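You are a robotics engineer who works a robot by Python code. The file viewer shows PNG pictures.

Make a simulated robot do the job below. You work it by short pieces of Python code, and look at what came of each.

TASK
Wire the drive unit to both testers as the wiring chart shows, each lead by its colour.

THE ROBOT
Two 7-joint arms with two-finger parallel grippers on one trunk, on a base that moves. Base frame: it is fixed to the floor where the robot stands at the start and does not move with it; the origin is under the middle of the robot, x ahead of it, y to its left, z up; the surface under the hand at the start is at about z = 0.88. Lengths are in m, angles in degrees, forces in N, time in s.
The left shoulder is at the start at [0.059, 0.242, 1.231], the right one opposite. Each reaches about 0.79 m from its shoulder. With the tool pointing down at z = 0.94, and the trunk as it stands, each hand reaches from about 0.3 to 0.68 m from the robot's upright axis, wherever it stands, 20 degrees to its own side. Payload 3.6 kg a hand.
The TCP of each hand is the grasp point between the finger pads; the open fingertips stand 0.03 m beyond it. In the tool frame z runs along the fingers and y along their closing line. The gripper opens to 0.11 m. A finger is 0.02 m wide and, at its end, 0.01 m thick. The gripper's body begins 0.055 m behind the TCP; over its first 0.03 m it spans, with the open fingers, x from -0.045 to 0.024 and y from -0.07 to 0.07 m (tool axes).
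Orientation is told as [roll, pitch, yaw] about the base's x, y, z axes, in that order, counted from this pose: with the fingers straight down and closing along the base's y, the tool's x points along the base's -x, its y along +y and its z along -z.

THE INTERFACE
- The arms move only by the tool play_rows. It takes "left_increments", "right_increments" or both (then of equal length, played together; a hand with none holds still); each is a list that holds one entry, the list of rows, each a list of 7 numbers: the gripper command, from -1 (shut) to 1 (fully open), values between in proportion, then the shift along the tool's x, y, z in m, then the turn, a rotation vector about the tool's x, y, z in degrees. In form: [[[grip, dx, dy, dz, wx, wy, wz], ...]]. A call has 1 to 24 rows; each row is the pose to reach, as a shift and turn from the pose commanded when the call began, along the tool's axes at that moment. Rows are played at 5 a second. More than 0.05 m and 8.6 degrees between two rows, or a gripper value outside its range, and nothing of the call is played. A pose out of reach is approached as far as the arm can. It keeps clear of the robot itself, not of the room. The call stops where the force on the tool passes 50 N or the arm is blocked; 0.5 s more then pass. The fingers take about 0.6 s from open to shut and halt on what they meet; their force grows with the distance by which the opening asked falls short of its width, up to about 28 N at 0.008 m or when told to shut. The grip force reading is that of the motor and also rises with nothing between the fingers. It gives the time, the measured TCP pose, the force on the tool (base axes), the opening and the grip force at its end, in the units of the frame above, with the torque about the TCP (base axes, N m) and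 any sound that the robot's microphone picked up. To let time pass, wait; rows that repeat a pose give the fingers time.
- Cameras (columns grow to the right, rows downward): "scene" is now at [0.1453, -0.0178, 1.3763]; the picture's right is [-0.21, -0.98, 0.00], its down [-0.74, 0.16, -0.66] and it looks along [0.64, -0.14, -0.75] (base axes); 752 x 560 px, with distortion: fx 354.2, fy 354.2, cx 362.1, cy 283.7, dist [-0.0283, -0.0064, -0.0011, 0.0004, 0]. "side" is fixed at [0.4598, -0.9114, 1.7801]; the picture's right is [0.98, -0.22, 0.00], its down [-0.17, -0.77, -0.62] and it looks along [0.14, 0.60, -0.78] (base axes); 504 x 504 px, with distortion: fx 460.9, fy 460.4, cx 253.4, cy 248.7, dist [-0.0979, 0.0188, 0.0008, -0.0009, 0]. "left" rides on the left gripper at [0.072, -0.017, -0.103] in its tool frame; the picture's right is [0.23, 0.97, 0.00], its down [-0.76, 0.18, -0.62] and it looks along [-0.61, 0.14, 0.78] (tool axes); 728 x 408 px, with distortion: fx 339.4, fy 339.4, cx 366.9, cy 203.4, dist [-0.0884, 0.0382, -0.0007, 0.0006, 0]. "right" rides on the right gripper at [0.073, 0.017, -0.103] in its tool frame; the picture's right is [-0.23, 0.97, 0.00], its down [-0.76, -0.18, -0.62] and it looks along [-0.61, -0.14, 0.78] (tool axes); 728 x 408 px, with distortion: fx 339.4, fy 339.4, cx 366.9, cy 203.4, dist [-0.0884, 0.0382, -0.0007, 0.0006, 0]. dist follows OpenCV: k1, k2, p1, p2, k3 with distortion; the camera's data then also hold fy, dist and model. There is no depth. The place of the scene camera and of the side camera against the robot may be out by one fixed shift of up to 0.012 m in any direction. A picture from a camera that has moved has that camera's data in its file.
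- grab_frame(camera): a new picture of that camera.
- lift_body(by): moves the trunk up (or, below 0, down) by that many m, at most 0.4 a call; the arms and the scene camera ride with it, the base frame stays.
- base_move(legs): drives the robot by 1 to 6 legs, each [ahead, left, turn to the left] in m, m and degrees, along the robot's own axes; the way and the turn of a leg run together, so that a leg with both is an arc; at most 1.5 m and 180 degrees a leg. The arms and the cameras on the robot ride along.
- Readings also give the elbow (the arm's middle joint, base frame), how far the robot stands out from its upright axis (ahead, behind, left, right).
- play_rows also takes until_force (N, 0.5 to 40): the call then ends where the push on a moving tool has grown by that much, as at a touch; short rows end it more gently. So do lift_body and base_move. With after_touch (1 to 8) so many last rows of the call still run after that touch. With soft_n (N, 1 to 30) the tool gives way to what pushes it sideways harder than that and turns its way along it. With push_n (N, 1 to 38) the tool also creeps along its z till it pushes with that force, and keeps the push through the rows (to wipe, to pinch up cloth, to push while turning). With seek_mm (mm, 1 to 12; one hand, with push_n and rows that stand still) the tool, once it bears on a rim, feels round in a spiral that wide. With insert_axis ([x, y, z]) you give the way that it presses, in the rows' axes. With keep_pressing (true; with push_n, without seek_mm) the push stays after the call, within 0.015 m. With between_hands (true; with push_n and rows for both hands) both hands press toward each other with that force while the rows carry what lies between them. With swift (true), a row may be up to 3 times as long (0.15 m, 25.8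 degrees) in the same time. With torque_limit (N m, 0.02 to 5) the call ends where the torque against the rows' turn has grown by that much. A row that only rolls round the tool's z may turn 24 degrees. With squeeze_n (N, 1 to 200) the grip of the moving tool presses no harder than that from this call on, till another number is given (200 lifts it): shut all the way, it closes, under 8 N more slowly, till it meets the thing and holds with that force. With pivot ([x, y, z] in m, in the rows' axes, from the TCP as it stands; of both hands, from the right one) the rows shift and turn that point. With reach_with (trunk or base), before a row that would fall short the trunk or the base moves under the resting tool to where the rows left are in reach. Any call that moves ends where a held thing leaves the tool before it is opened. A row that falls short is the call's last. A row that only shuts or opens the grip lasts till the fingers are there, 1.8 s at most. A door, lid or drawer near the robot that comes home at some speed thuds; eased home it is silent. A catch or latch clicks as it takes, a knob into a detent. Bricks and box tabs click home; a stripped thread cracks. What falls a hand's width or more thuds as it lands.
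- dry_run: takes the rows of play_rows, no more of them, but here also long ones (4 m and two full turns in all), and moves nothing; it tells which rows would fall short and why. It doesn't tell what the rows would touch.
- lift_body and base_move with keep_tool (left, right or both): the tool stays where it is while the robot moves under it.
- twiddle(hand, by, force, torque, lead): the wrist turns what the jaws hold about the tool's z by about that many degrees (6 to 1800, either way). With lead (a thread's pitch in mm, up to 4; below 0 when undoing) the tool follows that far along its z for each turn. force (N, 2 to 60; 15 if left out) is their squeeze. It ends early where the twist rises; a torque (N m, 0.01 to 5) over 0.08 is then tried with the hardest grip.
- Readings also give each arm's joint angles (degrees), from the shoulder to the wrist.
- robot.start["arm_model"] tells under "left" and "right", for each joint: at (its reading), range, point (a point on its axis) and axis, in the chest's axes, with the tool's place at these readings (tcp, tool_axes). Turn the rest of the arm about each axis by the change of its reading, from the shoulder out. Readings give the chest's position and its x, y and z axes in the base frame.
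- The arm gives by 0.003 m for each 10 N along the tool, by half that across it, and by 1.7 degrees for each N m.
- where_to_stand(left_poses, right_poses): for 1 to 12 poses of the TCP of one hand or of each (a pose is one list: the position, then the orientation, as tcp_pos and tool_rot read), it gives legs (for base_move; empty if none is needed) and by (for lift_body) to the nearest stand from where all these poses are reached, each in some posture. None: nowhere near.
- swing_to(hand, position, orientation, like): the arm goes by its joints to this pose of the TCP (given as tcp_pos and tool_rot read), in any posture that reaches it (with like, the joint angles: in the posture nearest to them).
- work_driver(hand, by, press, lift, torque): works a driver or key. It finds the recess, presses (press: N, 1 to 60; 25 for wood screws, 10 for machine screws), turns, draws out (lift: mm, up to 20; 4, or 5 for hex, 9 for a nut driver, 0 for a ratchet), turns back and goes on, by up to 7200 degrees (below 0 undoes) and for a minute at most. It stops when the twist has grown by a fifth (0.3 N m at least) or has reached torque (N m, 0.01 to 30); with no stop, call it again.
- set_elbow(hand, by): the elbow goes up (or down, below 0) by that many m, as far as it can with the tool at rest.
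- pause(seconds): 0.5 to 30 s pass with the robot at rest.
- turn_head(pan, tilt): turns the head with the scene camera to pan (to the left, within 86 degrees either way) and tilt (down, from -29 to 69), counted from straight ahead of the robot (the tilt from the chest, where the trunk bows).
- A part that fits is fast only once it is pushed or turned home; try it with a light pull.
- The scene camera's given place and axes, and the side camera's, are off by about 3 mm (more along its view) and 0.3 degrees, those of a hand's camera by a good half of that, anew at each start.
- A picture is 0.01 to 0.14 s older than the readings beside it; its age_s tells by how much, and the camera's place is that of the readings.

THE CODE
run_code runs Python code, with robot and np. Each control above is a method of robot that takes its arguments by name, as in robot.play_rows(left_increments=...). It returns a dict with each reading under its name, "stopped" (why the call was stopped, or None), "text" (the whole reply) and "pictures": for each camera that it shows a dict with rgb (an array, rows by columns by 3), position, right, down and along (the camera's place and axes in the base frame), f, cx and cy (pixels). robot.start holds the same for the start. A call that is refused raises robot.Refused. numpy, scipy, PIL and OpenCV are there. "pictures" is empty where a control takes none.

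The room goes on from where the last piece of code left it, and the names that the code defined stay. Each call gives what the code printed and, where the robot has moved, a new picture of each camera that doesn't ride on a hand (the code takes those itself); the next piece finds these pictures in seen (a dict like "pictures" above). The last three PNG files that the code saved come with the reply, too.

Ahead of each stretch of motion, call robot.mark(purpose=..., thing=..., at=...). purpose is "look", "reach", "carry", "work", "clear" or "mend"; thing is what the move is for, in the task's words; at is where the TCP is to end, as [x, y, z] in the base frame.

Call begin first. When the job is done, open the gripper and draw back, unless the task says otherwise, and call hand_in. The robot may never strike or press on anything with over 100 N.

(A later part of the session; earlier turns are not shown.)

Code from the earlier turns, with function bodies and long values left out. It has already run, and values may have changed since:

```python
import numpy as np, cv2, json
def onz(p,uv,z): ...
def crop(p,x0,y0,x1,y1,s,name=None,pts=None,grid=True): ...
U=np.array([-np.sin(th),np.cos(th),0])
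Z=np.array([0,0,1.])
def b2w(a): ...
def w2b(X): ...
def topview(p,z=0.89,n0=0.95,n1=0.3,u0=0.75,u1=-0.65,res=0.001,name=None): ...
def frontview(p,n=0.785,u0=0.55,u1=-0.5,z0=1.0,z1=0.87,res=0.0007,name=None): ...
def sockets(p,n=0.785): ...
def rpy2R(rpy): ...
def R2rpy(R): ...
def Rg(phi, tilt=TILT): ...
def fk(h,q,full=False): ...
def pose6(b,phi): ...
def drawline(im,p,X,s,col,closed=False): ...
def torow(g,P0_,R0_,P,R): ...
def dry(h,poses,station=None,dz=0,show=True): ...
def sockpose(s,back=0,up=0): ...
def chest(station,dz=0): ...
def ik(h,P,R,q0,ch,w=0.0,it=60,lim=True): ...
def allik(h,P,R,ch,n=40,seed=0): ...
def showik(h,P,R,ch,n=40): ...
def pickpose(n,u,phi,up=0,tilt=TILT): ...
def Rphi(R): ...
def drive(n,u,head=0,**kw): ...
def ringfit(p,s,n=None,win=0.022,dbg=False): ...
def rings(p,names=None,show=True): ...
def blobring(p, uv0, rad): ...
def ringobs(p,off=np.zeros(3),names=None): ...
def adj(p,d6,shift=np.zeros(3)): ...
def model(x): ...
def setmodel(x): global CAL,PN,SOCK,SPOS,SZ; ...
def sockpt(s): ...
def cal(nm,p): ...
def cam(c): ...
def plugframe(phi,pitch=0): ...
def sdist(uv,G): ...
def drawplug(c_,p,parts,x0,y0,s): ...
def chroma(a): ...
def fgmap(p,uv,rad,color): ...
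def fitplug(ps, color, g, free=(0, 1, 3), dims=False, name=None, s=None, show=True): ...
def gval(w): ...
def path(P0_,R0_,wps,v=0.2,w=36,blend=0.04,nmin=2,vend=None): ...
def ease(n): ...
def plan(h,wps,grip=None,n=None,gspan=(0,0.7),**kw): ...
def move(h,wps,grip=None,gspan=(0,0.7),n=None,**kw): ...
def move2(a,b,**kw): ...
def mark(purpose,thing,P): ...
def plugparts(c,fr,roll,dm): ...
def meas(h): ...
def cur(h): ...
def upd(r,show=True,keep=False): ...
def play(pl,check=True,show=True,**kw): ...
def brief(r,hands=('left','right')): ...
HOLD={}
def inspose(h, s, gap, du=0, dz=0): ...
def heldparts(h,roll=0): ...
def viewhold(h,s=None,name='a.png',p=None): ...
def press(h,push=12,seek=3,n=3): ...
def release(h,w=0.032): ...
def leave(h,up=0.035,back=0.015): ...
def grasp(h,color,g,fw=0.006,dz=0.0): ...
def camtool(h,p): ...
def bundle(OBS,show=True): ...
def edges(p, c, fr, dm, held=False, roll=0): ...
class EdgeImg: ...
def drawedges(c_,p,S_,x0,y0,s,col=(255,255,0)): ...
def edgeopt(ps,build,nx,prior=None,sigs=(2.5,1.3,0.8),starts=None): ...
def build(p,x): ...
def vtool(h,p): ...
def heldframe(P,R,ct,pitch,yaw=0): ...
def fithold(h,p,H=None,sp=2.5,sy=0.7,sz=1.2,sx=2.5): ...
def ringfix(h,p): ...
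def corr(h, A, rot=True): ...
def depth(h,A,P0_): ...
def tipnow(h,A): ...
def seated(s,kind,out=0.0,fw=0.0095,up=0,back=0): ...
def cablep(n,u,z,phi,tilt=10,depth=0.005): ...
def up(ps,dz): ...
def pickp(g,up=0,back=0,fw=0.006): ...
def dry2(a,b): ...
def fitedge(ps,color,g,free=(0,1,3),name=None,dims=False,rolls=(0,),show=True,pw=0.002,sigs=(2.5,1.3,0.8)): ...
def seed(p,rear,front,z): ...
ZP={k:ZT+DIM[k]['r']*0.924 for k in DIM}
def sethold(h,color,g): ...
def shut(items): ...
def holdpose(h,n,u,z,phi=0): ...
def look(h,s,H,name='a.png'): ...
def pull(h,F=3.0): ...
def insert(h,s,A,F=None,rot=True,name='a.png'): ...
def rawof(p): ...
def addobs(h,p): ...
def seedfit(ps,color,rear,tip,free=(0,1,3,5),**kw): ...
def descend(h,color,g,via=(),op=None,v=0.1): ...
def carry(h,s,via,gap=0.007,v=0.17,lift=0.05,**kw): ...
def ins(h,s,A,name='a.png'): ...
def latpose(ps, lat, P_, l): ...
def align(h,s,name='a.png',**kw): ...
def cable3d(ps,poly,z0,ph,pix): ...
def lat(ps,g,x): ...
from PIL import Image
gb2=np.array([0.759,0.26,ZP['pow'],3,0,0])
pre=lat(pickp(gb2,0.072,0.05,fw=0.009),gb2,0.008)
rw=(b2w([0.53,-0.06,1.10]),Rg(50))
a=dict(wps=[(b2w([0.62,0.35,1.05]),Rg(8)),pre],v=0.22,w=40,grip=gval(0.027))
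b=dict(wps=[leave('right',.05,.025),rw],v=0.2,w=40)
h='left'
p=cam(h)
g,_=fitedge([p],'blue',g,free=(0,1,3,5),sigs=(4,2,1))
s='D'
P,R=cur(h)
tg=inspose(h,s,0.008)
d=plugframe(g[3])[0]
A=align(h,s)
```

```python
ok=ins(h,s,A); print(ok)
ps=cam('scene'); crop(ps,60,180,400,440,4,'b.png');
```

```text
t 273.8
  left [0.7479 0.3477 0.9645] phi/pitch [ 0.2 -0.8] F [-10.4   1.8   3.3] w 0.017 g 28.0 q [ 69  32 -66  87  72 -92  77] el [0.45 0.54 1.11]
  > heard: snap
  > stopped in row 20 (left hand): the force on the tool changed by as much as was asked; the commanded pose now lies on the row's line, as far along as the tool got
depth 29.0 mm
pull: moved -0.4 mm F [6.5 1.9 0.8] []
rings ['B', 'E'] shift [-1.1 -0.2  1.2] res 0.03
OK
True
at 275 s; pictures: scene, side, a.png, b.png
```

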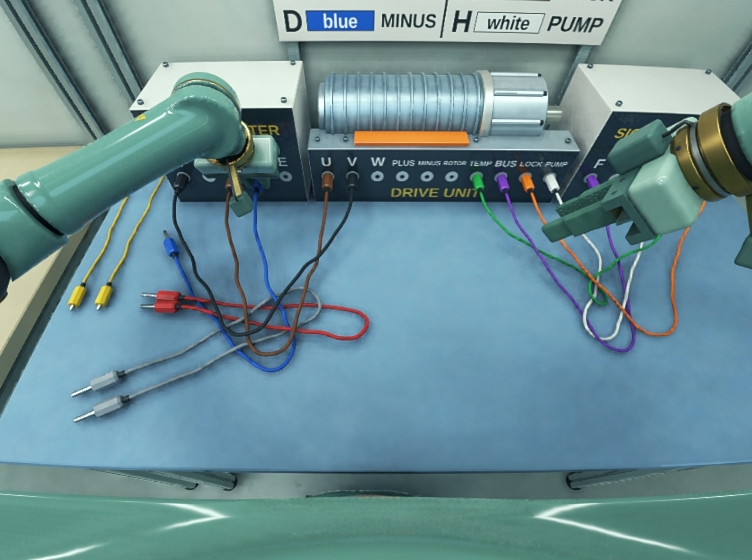

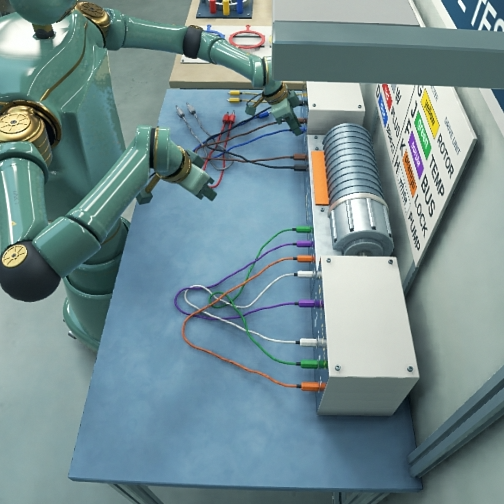

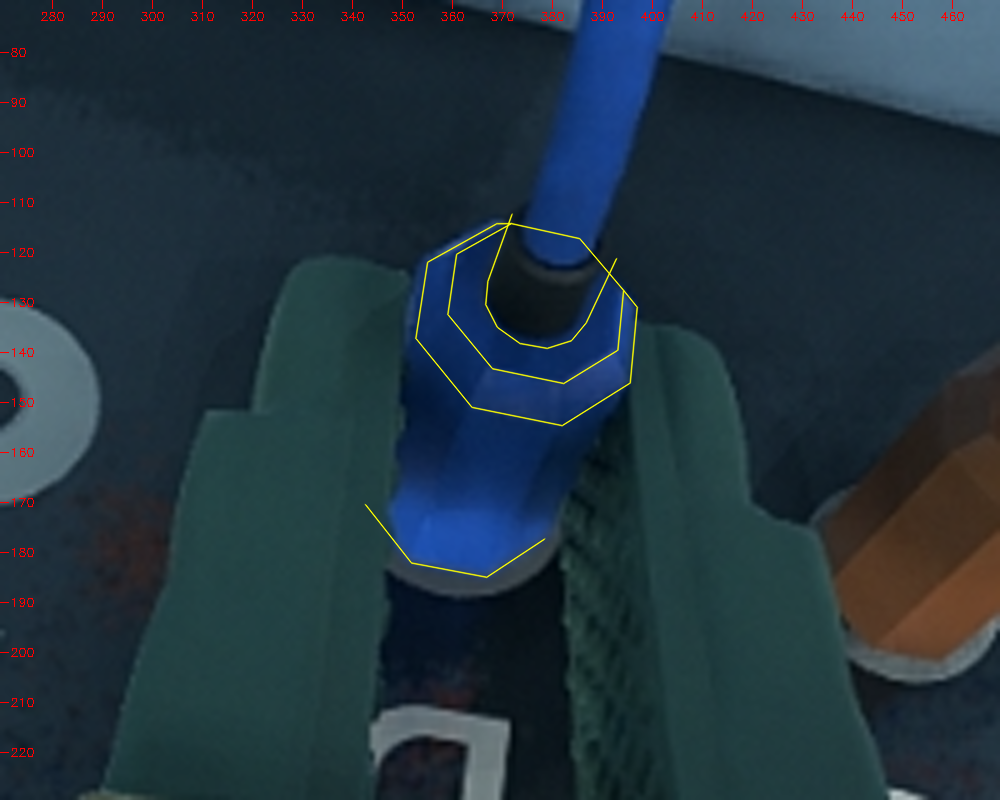

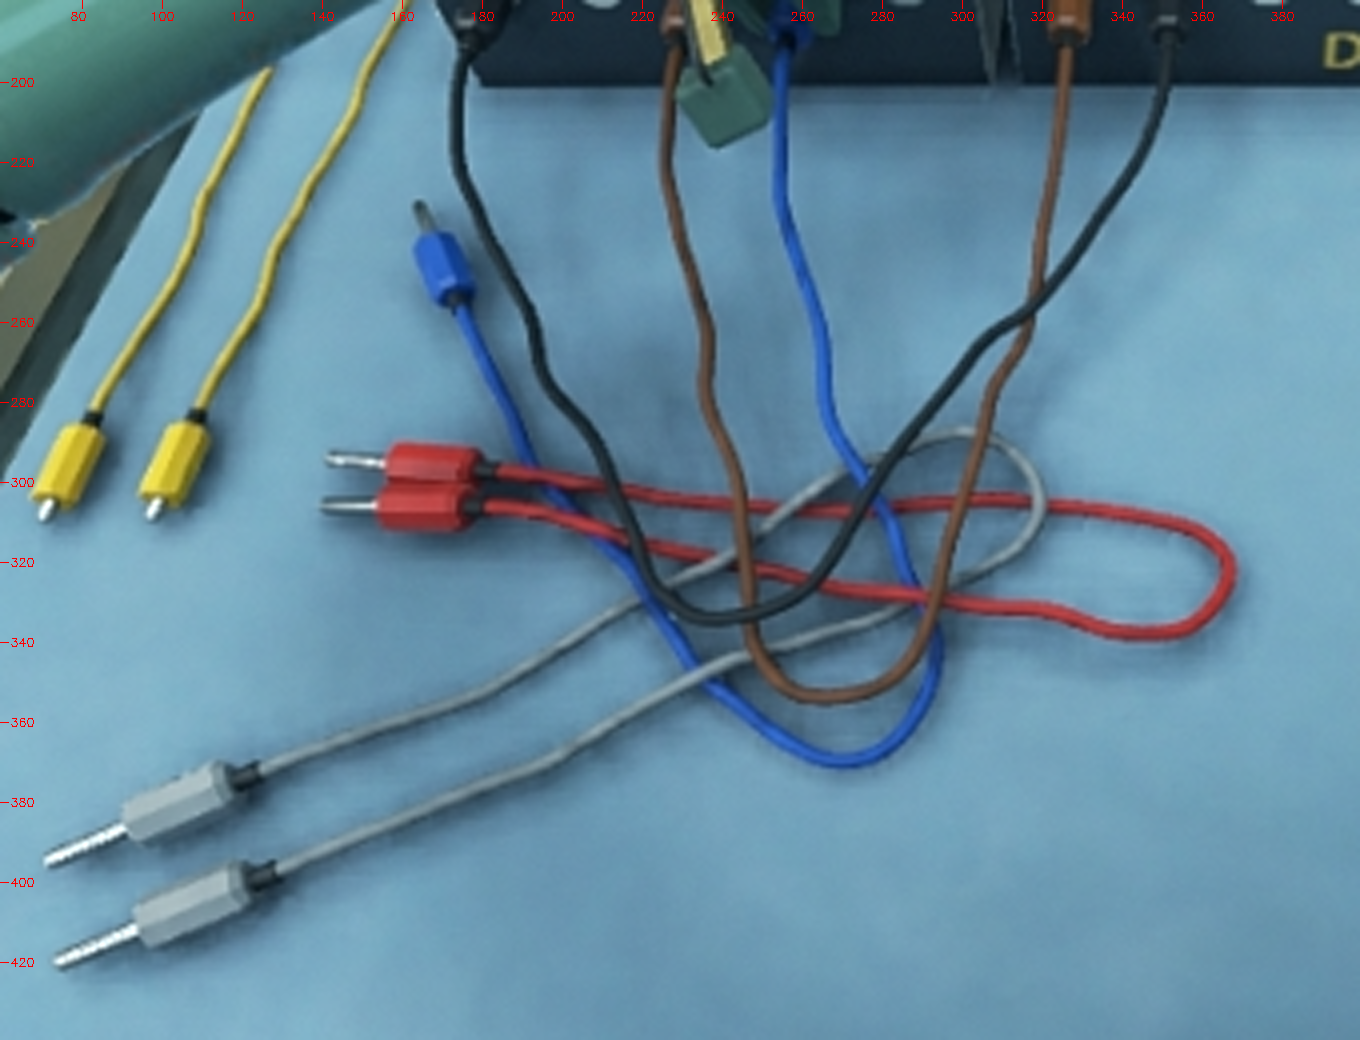

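```python
ps=cam('scene')
for px in [(310,331),(320,332),(330,335),(340,337),(350,337),(360,333),(367,321),(360,312),(340,307)]: print(px,np.round(w2b(onz(ps,px,0.884)),4))
c0=cablep(0.4935,0.197,0.888,85,tilt=15)
dry('right',[up(c0,0.06),c0,cablep(0.48,0.1,0.90,85,15),cablep(0.42,-0.32,0.93,85,15)])
gg2=np.array([0.385,0.505,ZP['pow'],120,0,0])
dry('right',[(b2w([0.45,0.3,1.05]),Rg(100)),pickp(gg2,0.05,0.02),pickp(gg2)])
dry('right',[(b2w([0.45,0.3,1.05]),Rg(100)),pickp(gg2,0.05,0.02),pickp(gg2)],station=(0.135,0.33))
dry('left',[(b2w([0.55,0.45,1.05]),Rg(60)),pickp(gg2,0.05,0.02),pickp(gg2)])
print(robot.start['arm_model']['left'][-1] if isinstance(robot.start['arm_model']['left'],list) else robot.start['arm_model']['left'])
```

```text
(310, 331) [0.5024 0.2409 0.884 ]
(320, 332) [0.5008 0.226  0.884 ]
(330, 335) [0.4961 0.211  0.884 ]
(340, 337) [0.4929 0.1962 0.884 ]
(350, 337) [0.493  0.1816 0.884 ]
(360, 333) [0.4995 0.167  0.884 ]
(367, 321) [0.5194 0.1567 0.884 ]
(360, 312) [0.5348 0.1673 0.884 ]
(340, 307) [0.5435 0.1982 0.884 ]
every row is in reach
right hand would fall short: row 2, 3 (row 2: joint 2 at its end (1 is at the shoulder); short by 0.04 m and 4.0 degrees; no clear posture reaches the last pose from here; it does with the base 0.071 m ahead and 0.071 to the left; it does with the tool turned by [25.0, -12.0, -10.0] degrees about the base axes; with reach_with the robot looks for a place from which the rows are in reach)
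every row is in reach
left hand would fall short: row 2, 3 (row 2: joint 3, 7 at its end (1 is at the shoulder); short by 0.162 m and 55.0 degrees; another posture of the arm reaches the last pose; with reach_with the robot looks for a place from which the rows are in reach)
{'at': [128.3, 29.45, -100.1, 71.93, 162.68, -131.43, 91.11], 'range': [[-66.0, 170.0], [-23.0, 147.0], [-147.0, 147.0], [2.0, 144.0], [-164.0, 164.0], [-164.0, 164.0], [-172.0, 172.0]], 'point': [[0.0194, 0.1737, 0.0002], [0.0194, 0.2417, 0.0002], [0.0833, 0.2877, 0.0508], [0.2467, 0.3701, 0.1735], [0.3236, 0.3304, 0.2166], [0.456, 0.2007, 0.2797], [0.462, 0.2007, 0.2251]], 'axis': [[0.0, -1.0, 0.0], [-0.6202, 0.0, 0.7845], [-0.6831, -0.4916, -0.5401], [0.543, 0.1527, -0.8258], [-0.6762, 0.6625, -0.3221], [-0.9154, 0.0161, 0.4022], [-0.1097, 0.0001, 0.994]], 'slides': [False, False, False, False, False, False, False], 'tcp': [0.4769, 0.2007, 0.0909], 'tool_axes': [[-0.994, -0.0007, -0.1097], [-0.0007, 1.0, -0.0001], [0.1097, -0.0001, -0.994]]}
at 275 s; pictures: scene, side
```

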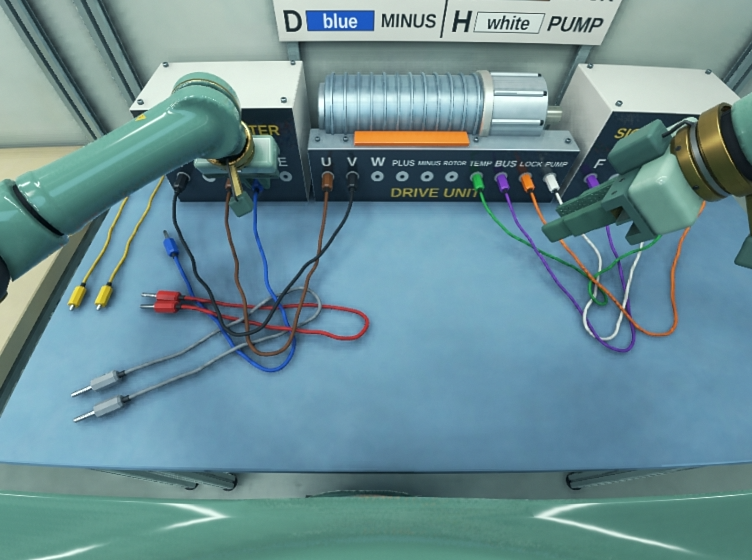

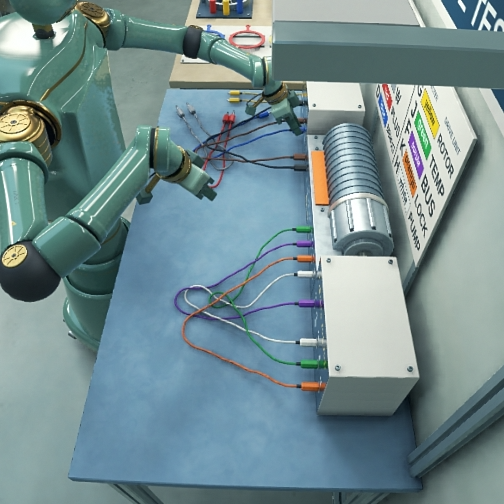

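```python
rest=(b2w([0.56,0.55,1.10]),Rg(20))
mark('clear','blue lead',rest[0]); release('left',0.028); HOLD.pop('left',None)
c0=cablep(0.4935,0.195,0.888,83,tilt=15)
mark('reach','red lead',c0[0])
pre=(c0[0]+Z*0.05-U*0.015,c0[1])
r=move2(dict(wps=[leave('left',.05,.025),rest],v=0.2,w=40),dict(wps=[(b2w([0.50,0.11,1.03]),Rg(72,20)),pre],v=0.2,w=40,grip=gval(0.022)))
p=cam('right'); ps=cam('scene'); crop(p,0,0,728,408,2,'a.png');
```

```text
t 278.3
  left [0.5614 0.5493 1.0977] phi/pitch [19.7  0.5] F [0.1 0.  0.1] w 0.0279 g 0.0 q [  71   84  -56  131   98 -103   98] el [0.25 0.71 1.22]
  right [0.4933 0.1736 0.9608] phi/pitch [ 82.7 -15.1] F [-0.3  0.5 -0.3] w 0.0227 g 0.1 q [ 82  20 -91 116  98 -91  40] el [ 0.49 -0.16  1.15]
at 278 s; pictures: scene, side, a.png
```

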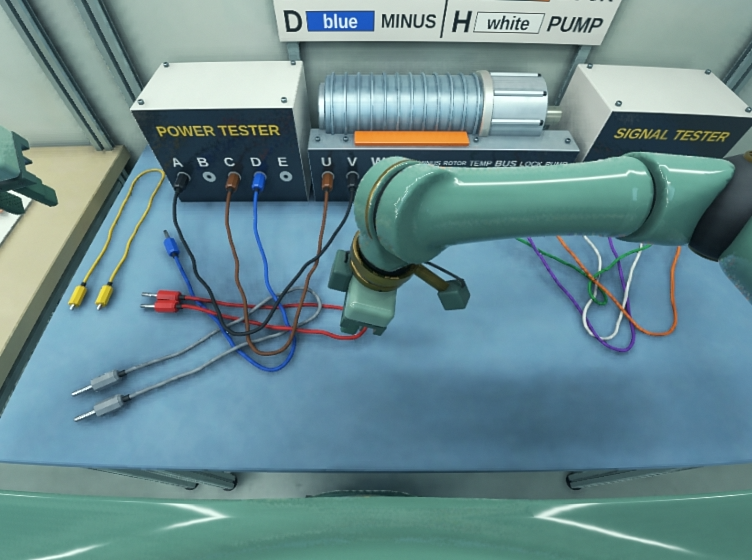

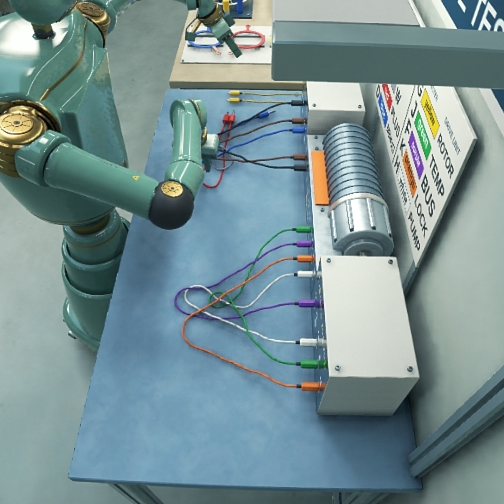

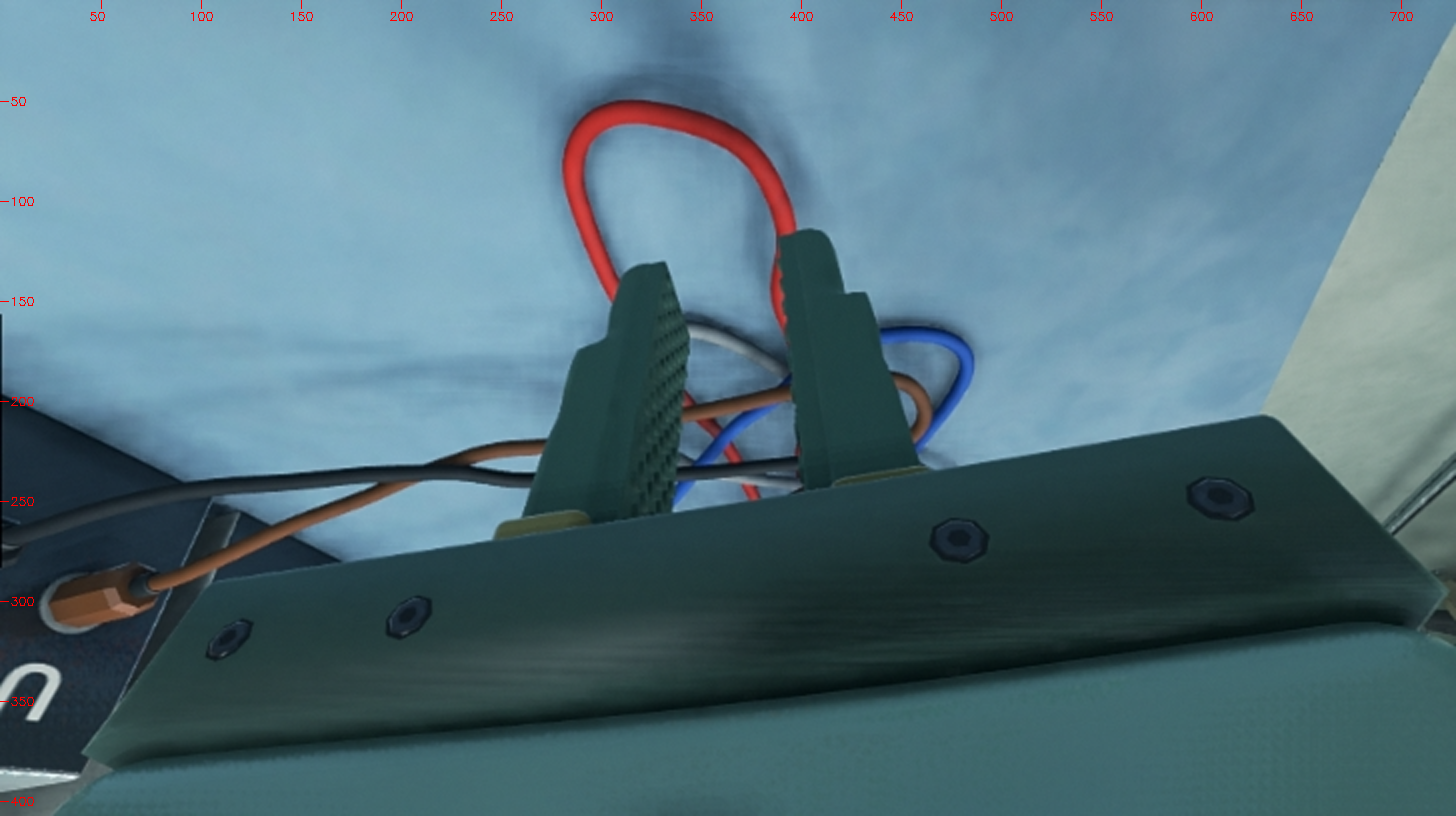

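```python
poly=[(0.5024,0.2409),(0.5008,0.226),(0.4961,0.211),(0.4929,0.1962),(0.493,0.1816),(0.4995,0.167),(0.5194,0.1567)]
print(np.round(cable3d(ps,poly,0.884,p,[(350,60),(370,73),(385,92),(393,113),(388,140)]),4))
for px in [(370,73),(385,92),(393,113),(388,140)]: print(px,np.round(w2b(onz(p,px,0.884)),4),np.round(w2b(onz(p,px,0.892)),4))
print(w2b(ps['position']))
```

```text
[[0.4965 0.167  0.8901 0.0019]
 [0.4879 0.1669 0.9077 0.0028]
 [0.4809 0.1668 0.9221 0.0005]
 [0.4827 0.1909 0.9055 0.    ]
 [0.4919 0.2152 0.8964 0.0001]]
(370, 73) [0.4893 0.1794 0.884 ] [0.488  0.1745 0.892 ]
(385, 92) [0.4857 0.193  0.884 ] [0.4846 0.1874 0.892 ]
(393, 113) [0.4857 0.208  0.884 ] [0.4846 0.2017 0.892 ]
(388, 140) [0.4943 0.2266 0.884 ] [0.4928 0.2193 0.892 ]
[0.2688 0.1634 1.3572]
at 278 s; pictures: none, as the robot has not moved
```

```python
h='right'
c0=cablep(0.4852,0.195,0.8895,86,tilt=15)
r=move(h,[c0],v=0.1,show=False)
P,R=cur(h); r=play({h:[(gval(0.01),P,R),(-1,P,R),(-1,P,R)]},check=False)
if r['right_gripper_width']>0.003:
    c1=cablep(0.468,0.045,0.896,84,tilt=15); c2=cablep(0.425,-0.27,0.915,84,tilt=15)
    mark('work','red lead, drawn out of the tangle',c2[0])
    r=move(h,[c1],v=0.11)
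ps=cam('scene'); crop(ps,60,180,460,440,3.5,'a.png');
```

```text
t 280.9
  right [0.4857 0.1891 0.912 ] phi/pitch [ 85.8 -14.8] F [-1.   0.   0.9] w 0.0047 g 27.9 q [ 75  18 -93 111  90 -87  35] el [ 0.48 -0.15  1.11]
t 283.1
  right [0.4687 0.0386 0.9194] phi/pitch [ 83.7 -15.1] F [ 1.  -0.3 -0.1] w 0.0047 g 28.1 q [ 74  47 -93 130  90 -84  25] el [ 0.41 -0.29  1.14]
at 283 s; pictures: scene, side, a.png
```

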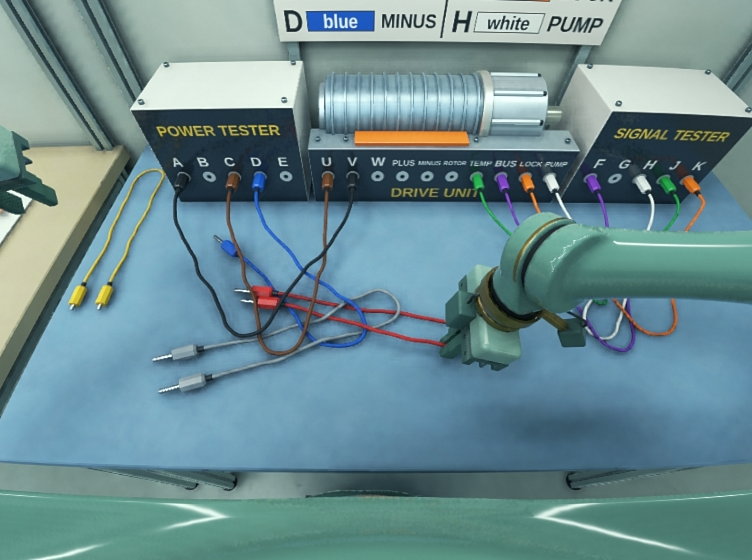

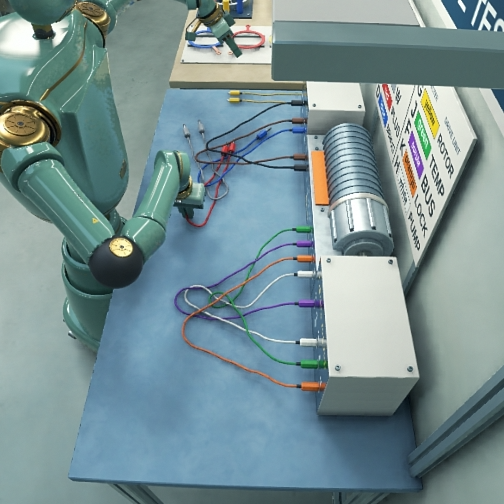

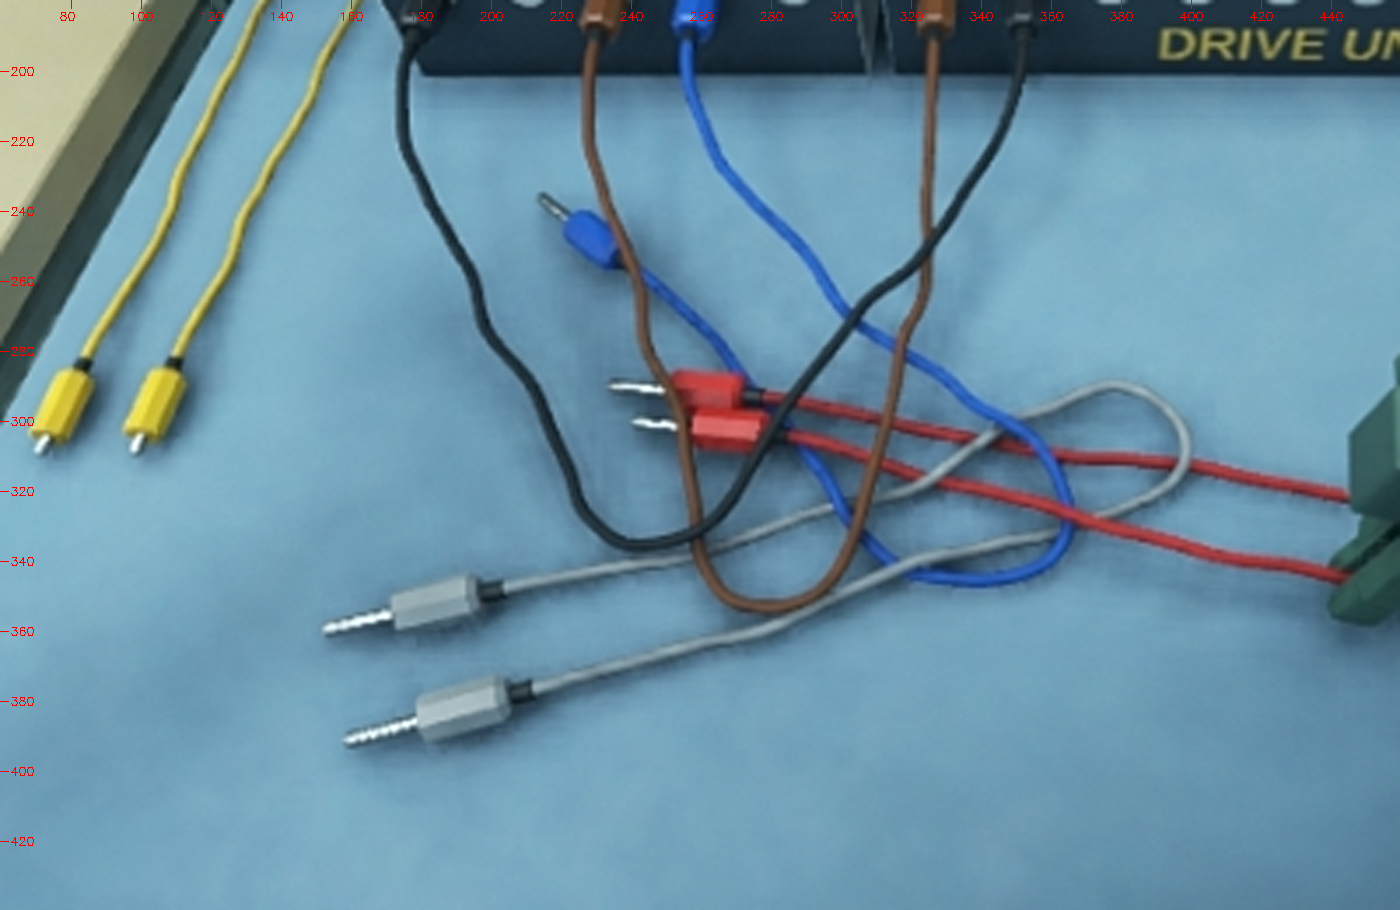

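```python
gg2,im1=seedfit([ps],'grey',(212,376),(158,391))
gg1,im2=seedfit([ps],'grey',(203,348),(152,359))
Image.fromarray(np.hstack([im1,im2])).save('a.png')
for ph in (gg2[3],95,88):
    g=gg2.copy(); g[3]=ph
    print(ph); dry('left',[(b2w([0.48,0.45,1.04]),Rg(60)),pickp(g,0.05,0.02),pickp(g)])
```

```text
seed [  0.4229   0.392    0.8888 107.6501   0.       0.    ]
grey edge [  0.4226   0.3926   0.8888 106.0168   0.      12.922 ] score 0.97 
seed [  0.4654   0.4143   0.8888 104.3548   0.       0.    ]
grey edge [  0.4663   0.4157   0.8888 106.6283   0.      16.731 ] score 0.96 
106.01682742637921
left hand would fall short: row 1, 2, 3 (row 1: joint 3, 4, 7 at its end (1 is at the shoulder); short by 0.017 m and 5.0 degrees; another posture of the arm reaches the last pose; with reach_with the robot looks for a place from which the rows are in reach)
95
left hand would fall short: row 1, 2, 3 (row 1: joint 3, 4, 7 at its end (1 is at the shoulder); short by 0.017 m and 5.0 degrees; another posture of the arm reaches the last pose; with reach_with the robot looks for a place from which the rows are in reach)
88
left hand would fall short: row 1, 2, 3 (row 1: joint 3, 4, 7 at its end (1 is at the shoulder); short by 0.017 m and 5.0 degrees; the last pose is in reach with the trunk moved by -0.05 m; with reach_with the robot looks for a place from which the rows are in reach)
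at 283 s; pictures: scene, side, a.png
```

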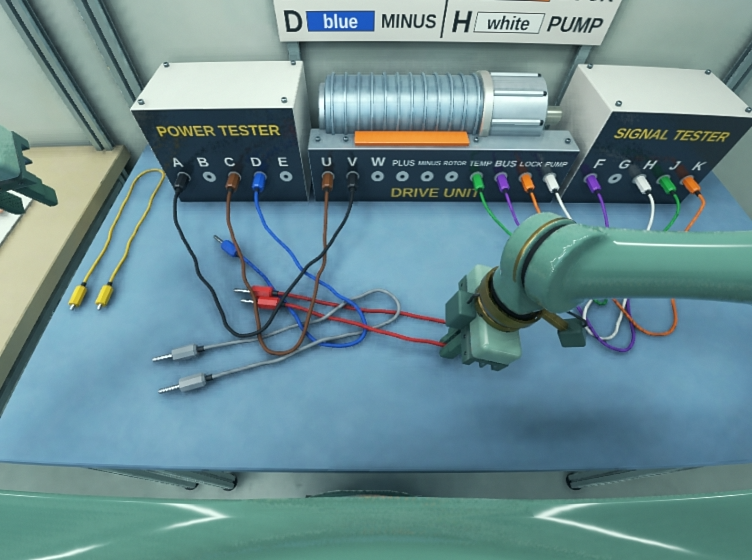

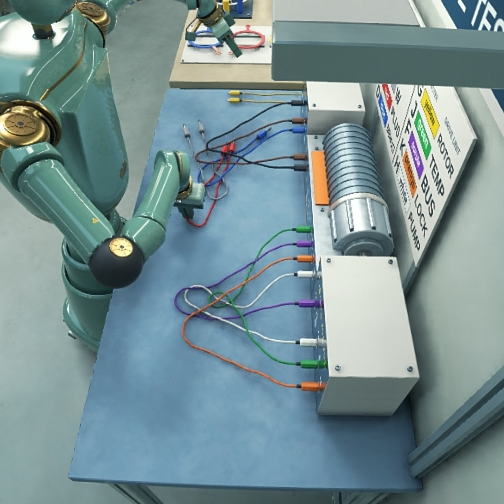

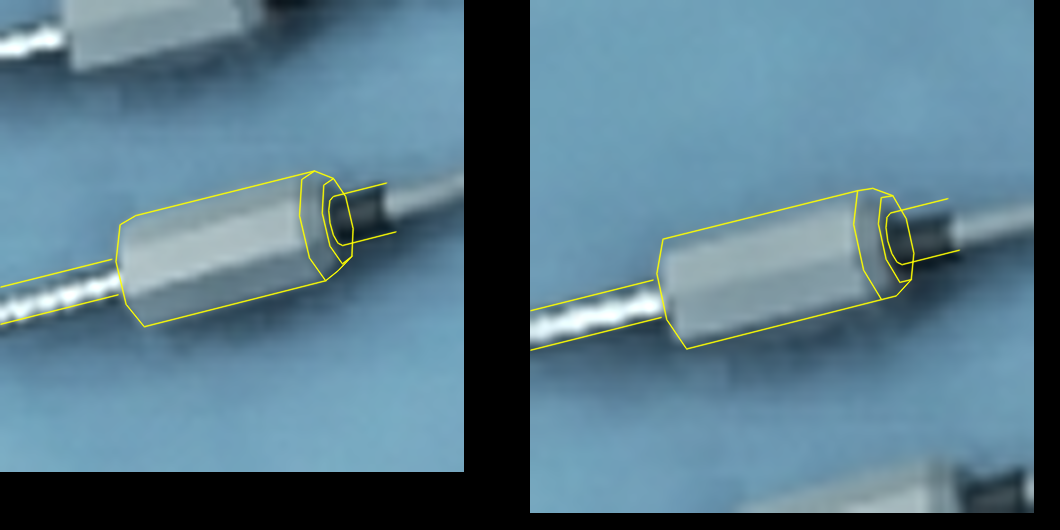

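```python
c1b=cablep(0.44,-0.125,0.905,82,tilt=15)
r=move(h,[c1b],v=0.11)
ps=cam('scene'); crop(ps,150,180,570,440,3.4,'a.png');
```

```text
t 285.6
  right [ 0.4401 -0.1322  0.9278] phi/pitch [ 82.3 -15. ] F [ 0.7  1.8 -0.3] w 0.0047 g 28.1 q [ 70  83 -90 135  97 -72 -10] el [ 0.25 -0.39  1.2 ]
at 286 s; pictures: scene, side, a.png
```

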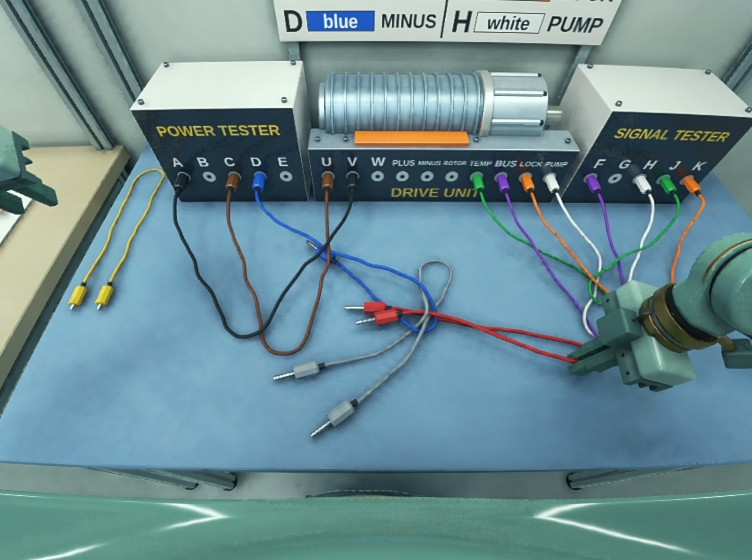

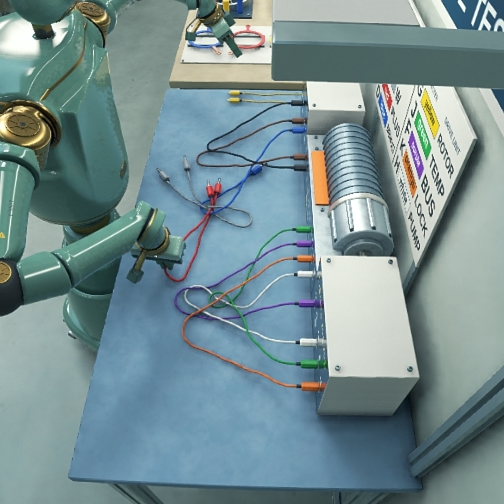

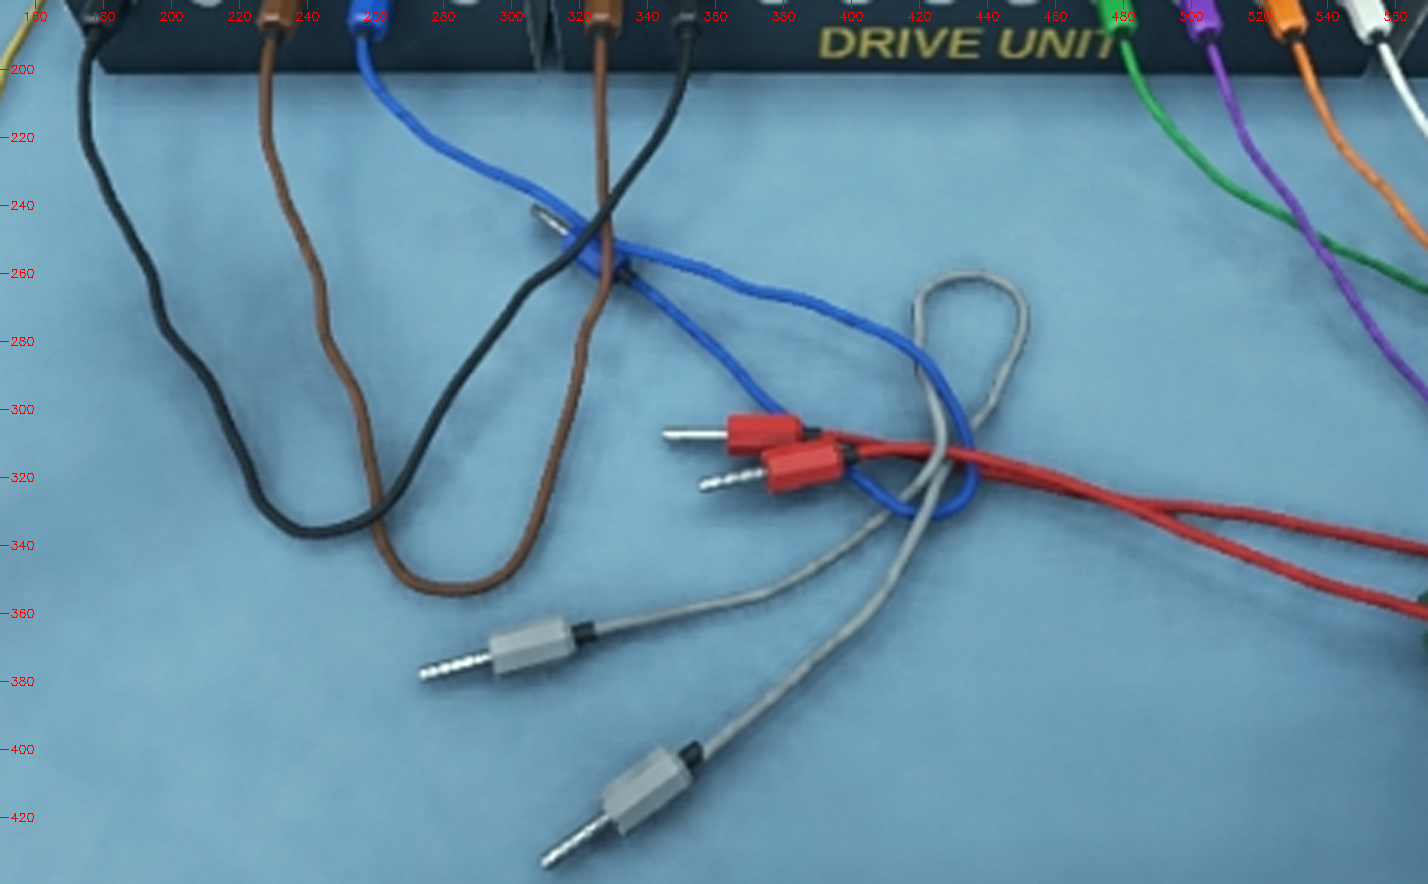

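```python
p=cam('right'); pd=cam('side'); crop(p,250,90,520,260,5,'a.png'); crop(ps,340,250,500,350,9,'b.png'); crop(pd,150,150,290,260,9,'c.png')
for px in [(425,312),(375,307),(386,317),(325,253),(305,369),(340,412),(309,434),(436,260)]: print(px,np.round(w2b(onz(ps,px,0.889)),4))
```

```text
(425, 312) [0.5319 0.0692 0.889 ]
(375, 307) [0.5403 0.1447 0.889 ]
(386, 317) [0.5231 0.1285 0.889 ]
(325, 253) [0.6452 0.2275 0.889 ]
(305, 369) [0.4415 0.2424 0.889 ]
(340, 412) [0.3843 0.1921 0.889 ]
(309, 434) [0.3572 0.2298 0.889 ]
(436, 260) [0.6312 0.0414 0.889 ]
at 286 s; pictures: a.png, b.png, c.png
```

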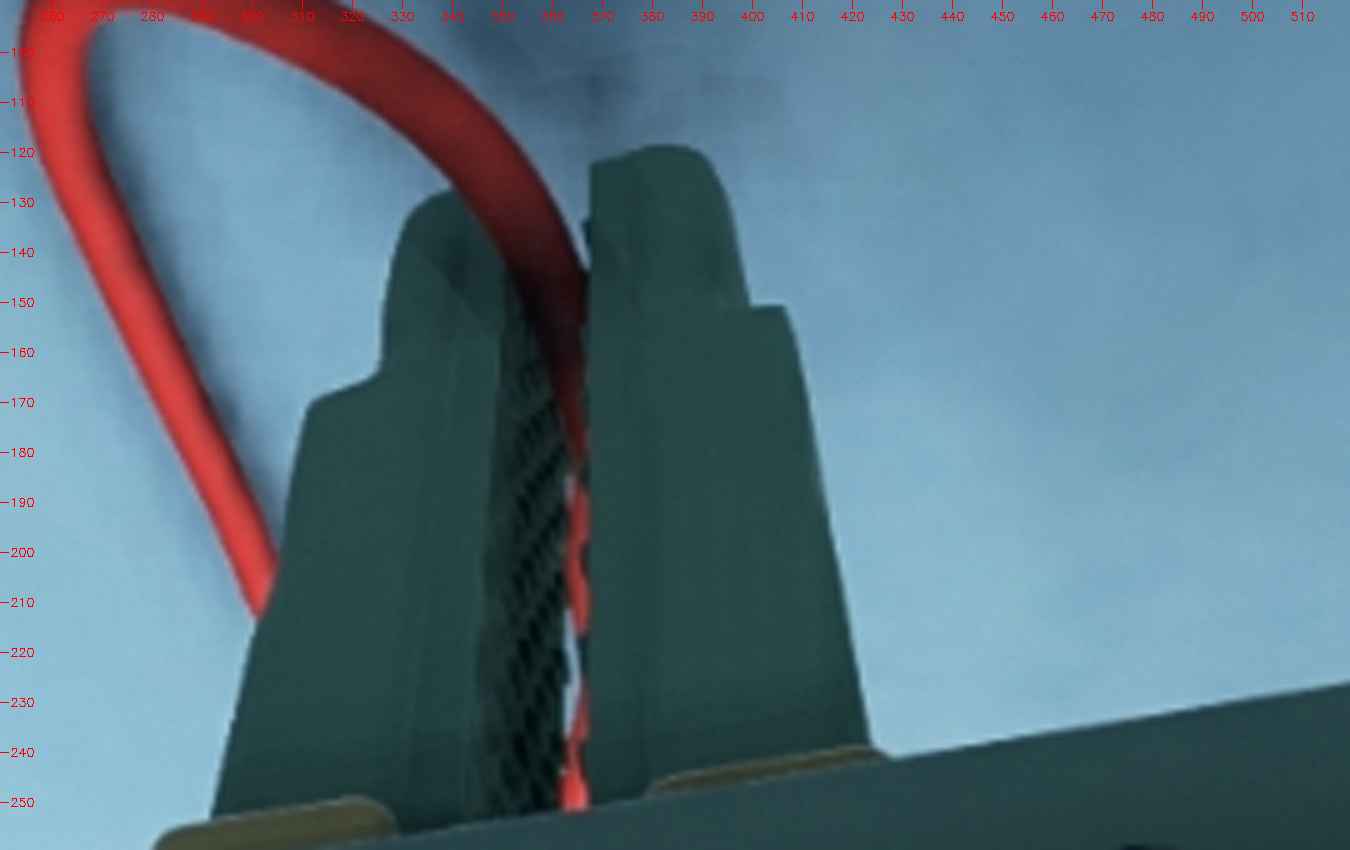

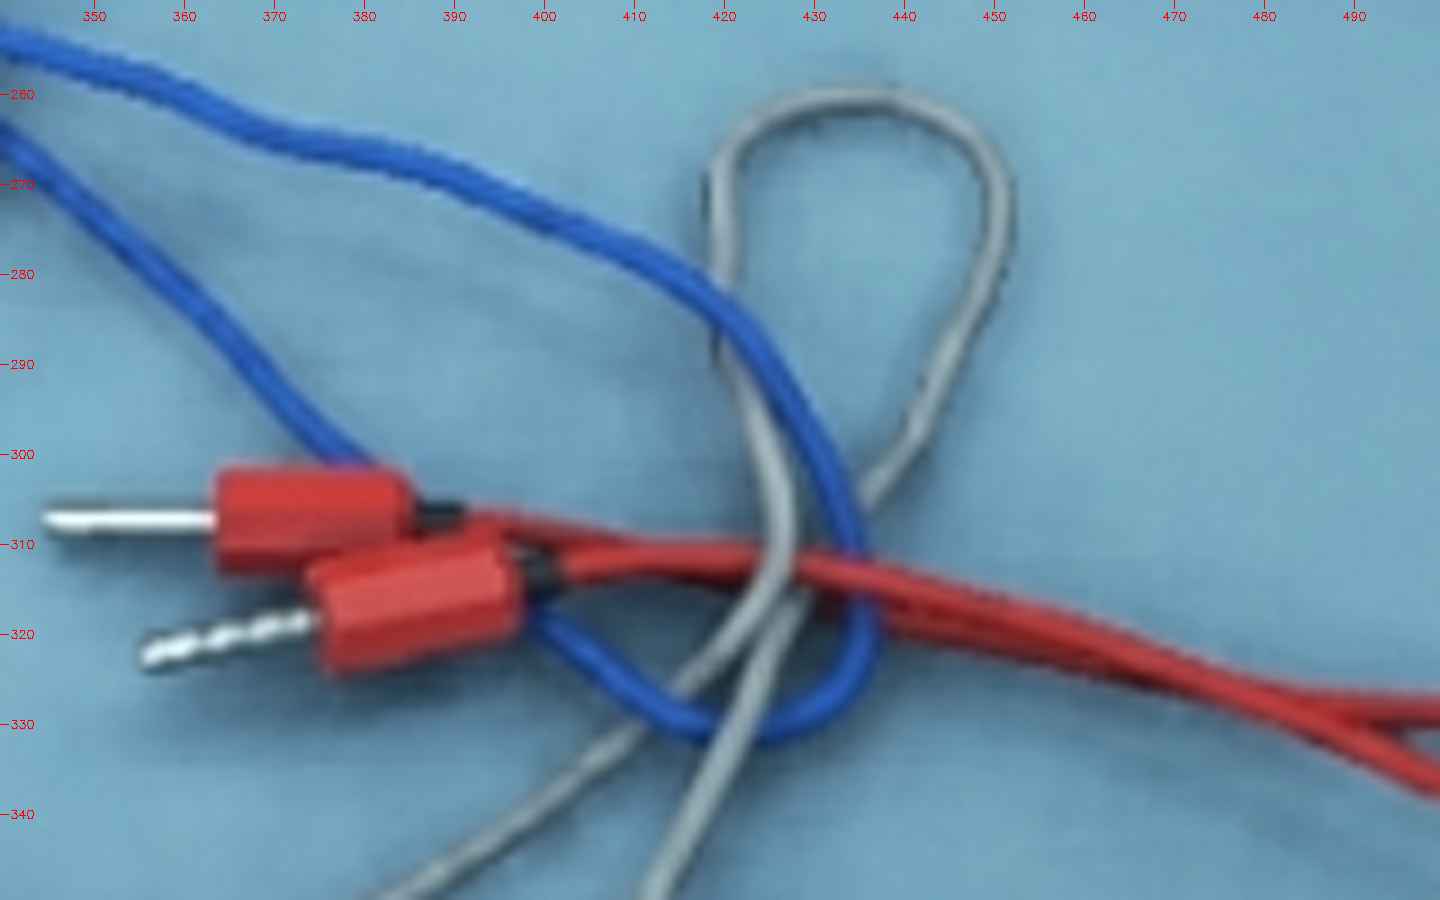

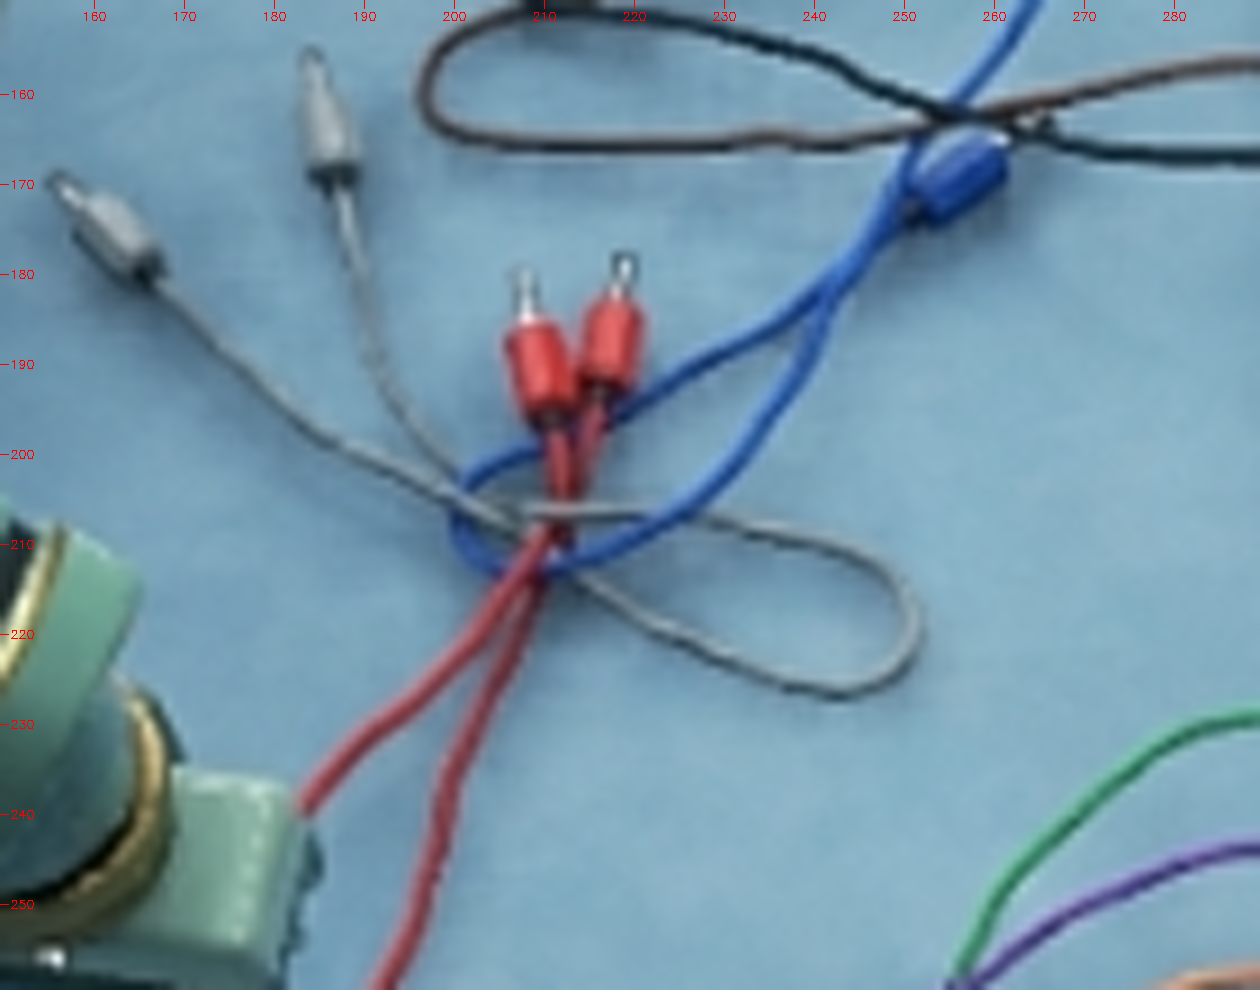

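```python
c2=cablep(0.435,-0.235,0.915,78,tilt=15)
r=move(h,[c2],v=0.08,until_force=4)
ps=cam('scene'); crop(ps,230,180,650,440,3.4,'a.png');
```

```text
t 290.6
  right [ 0.4356 -0.2413  0.9379] phi/pitch [ 78.2 -14.9] F [0.7 2.1 0.6] w 0.0046 g 27.7 q [ 69  98 -88 126 110 -69 -35] el [ 0.18 -0.4   1.24]
at 291 s; pictures: scene, side, a.png
```

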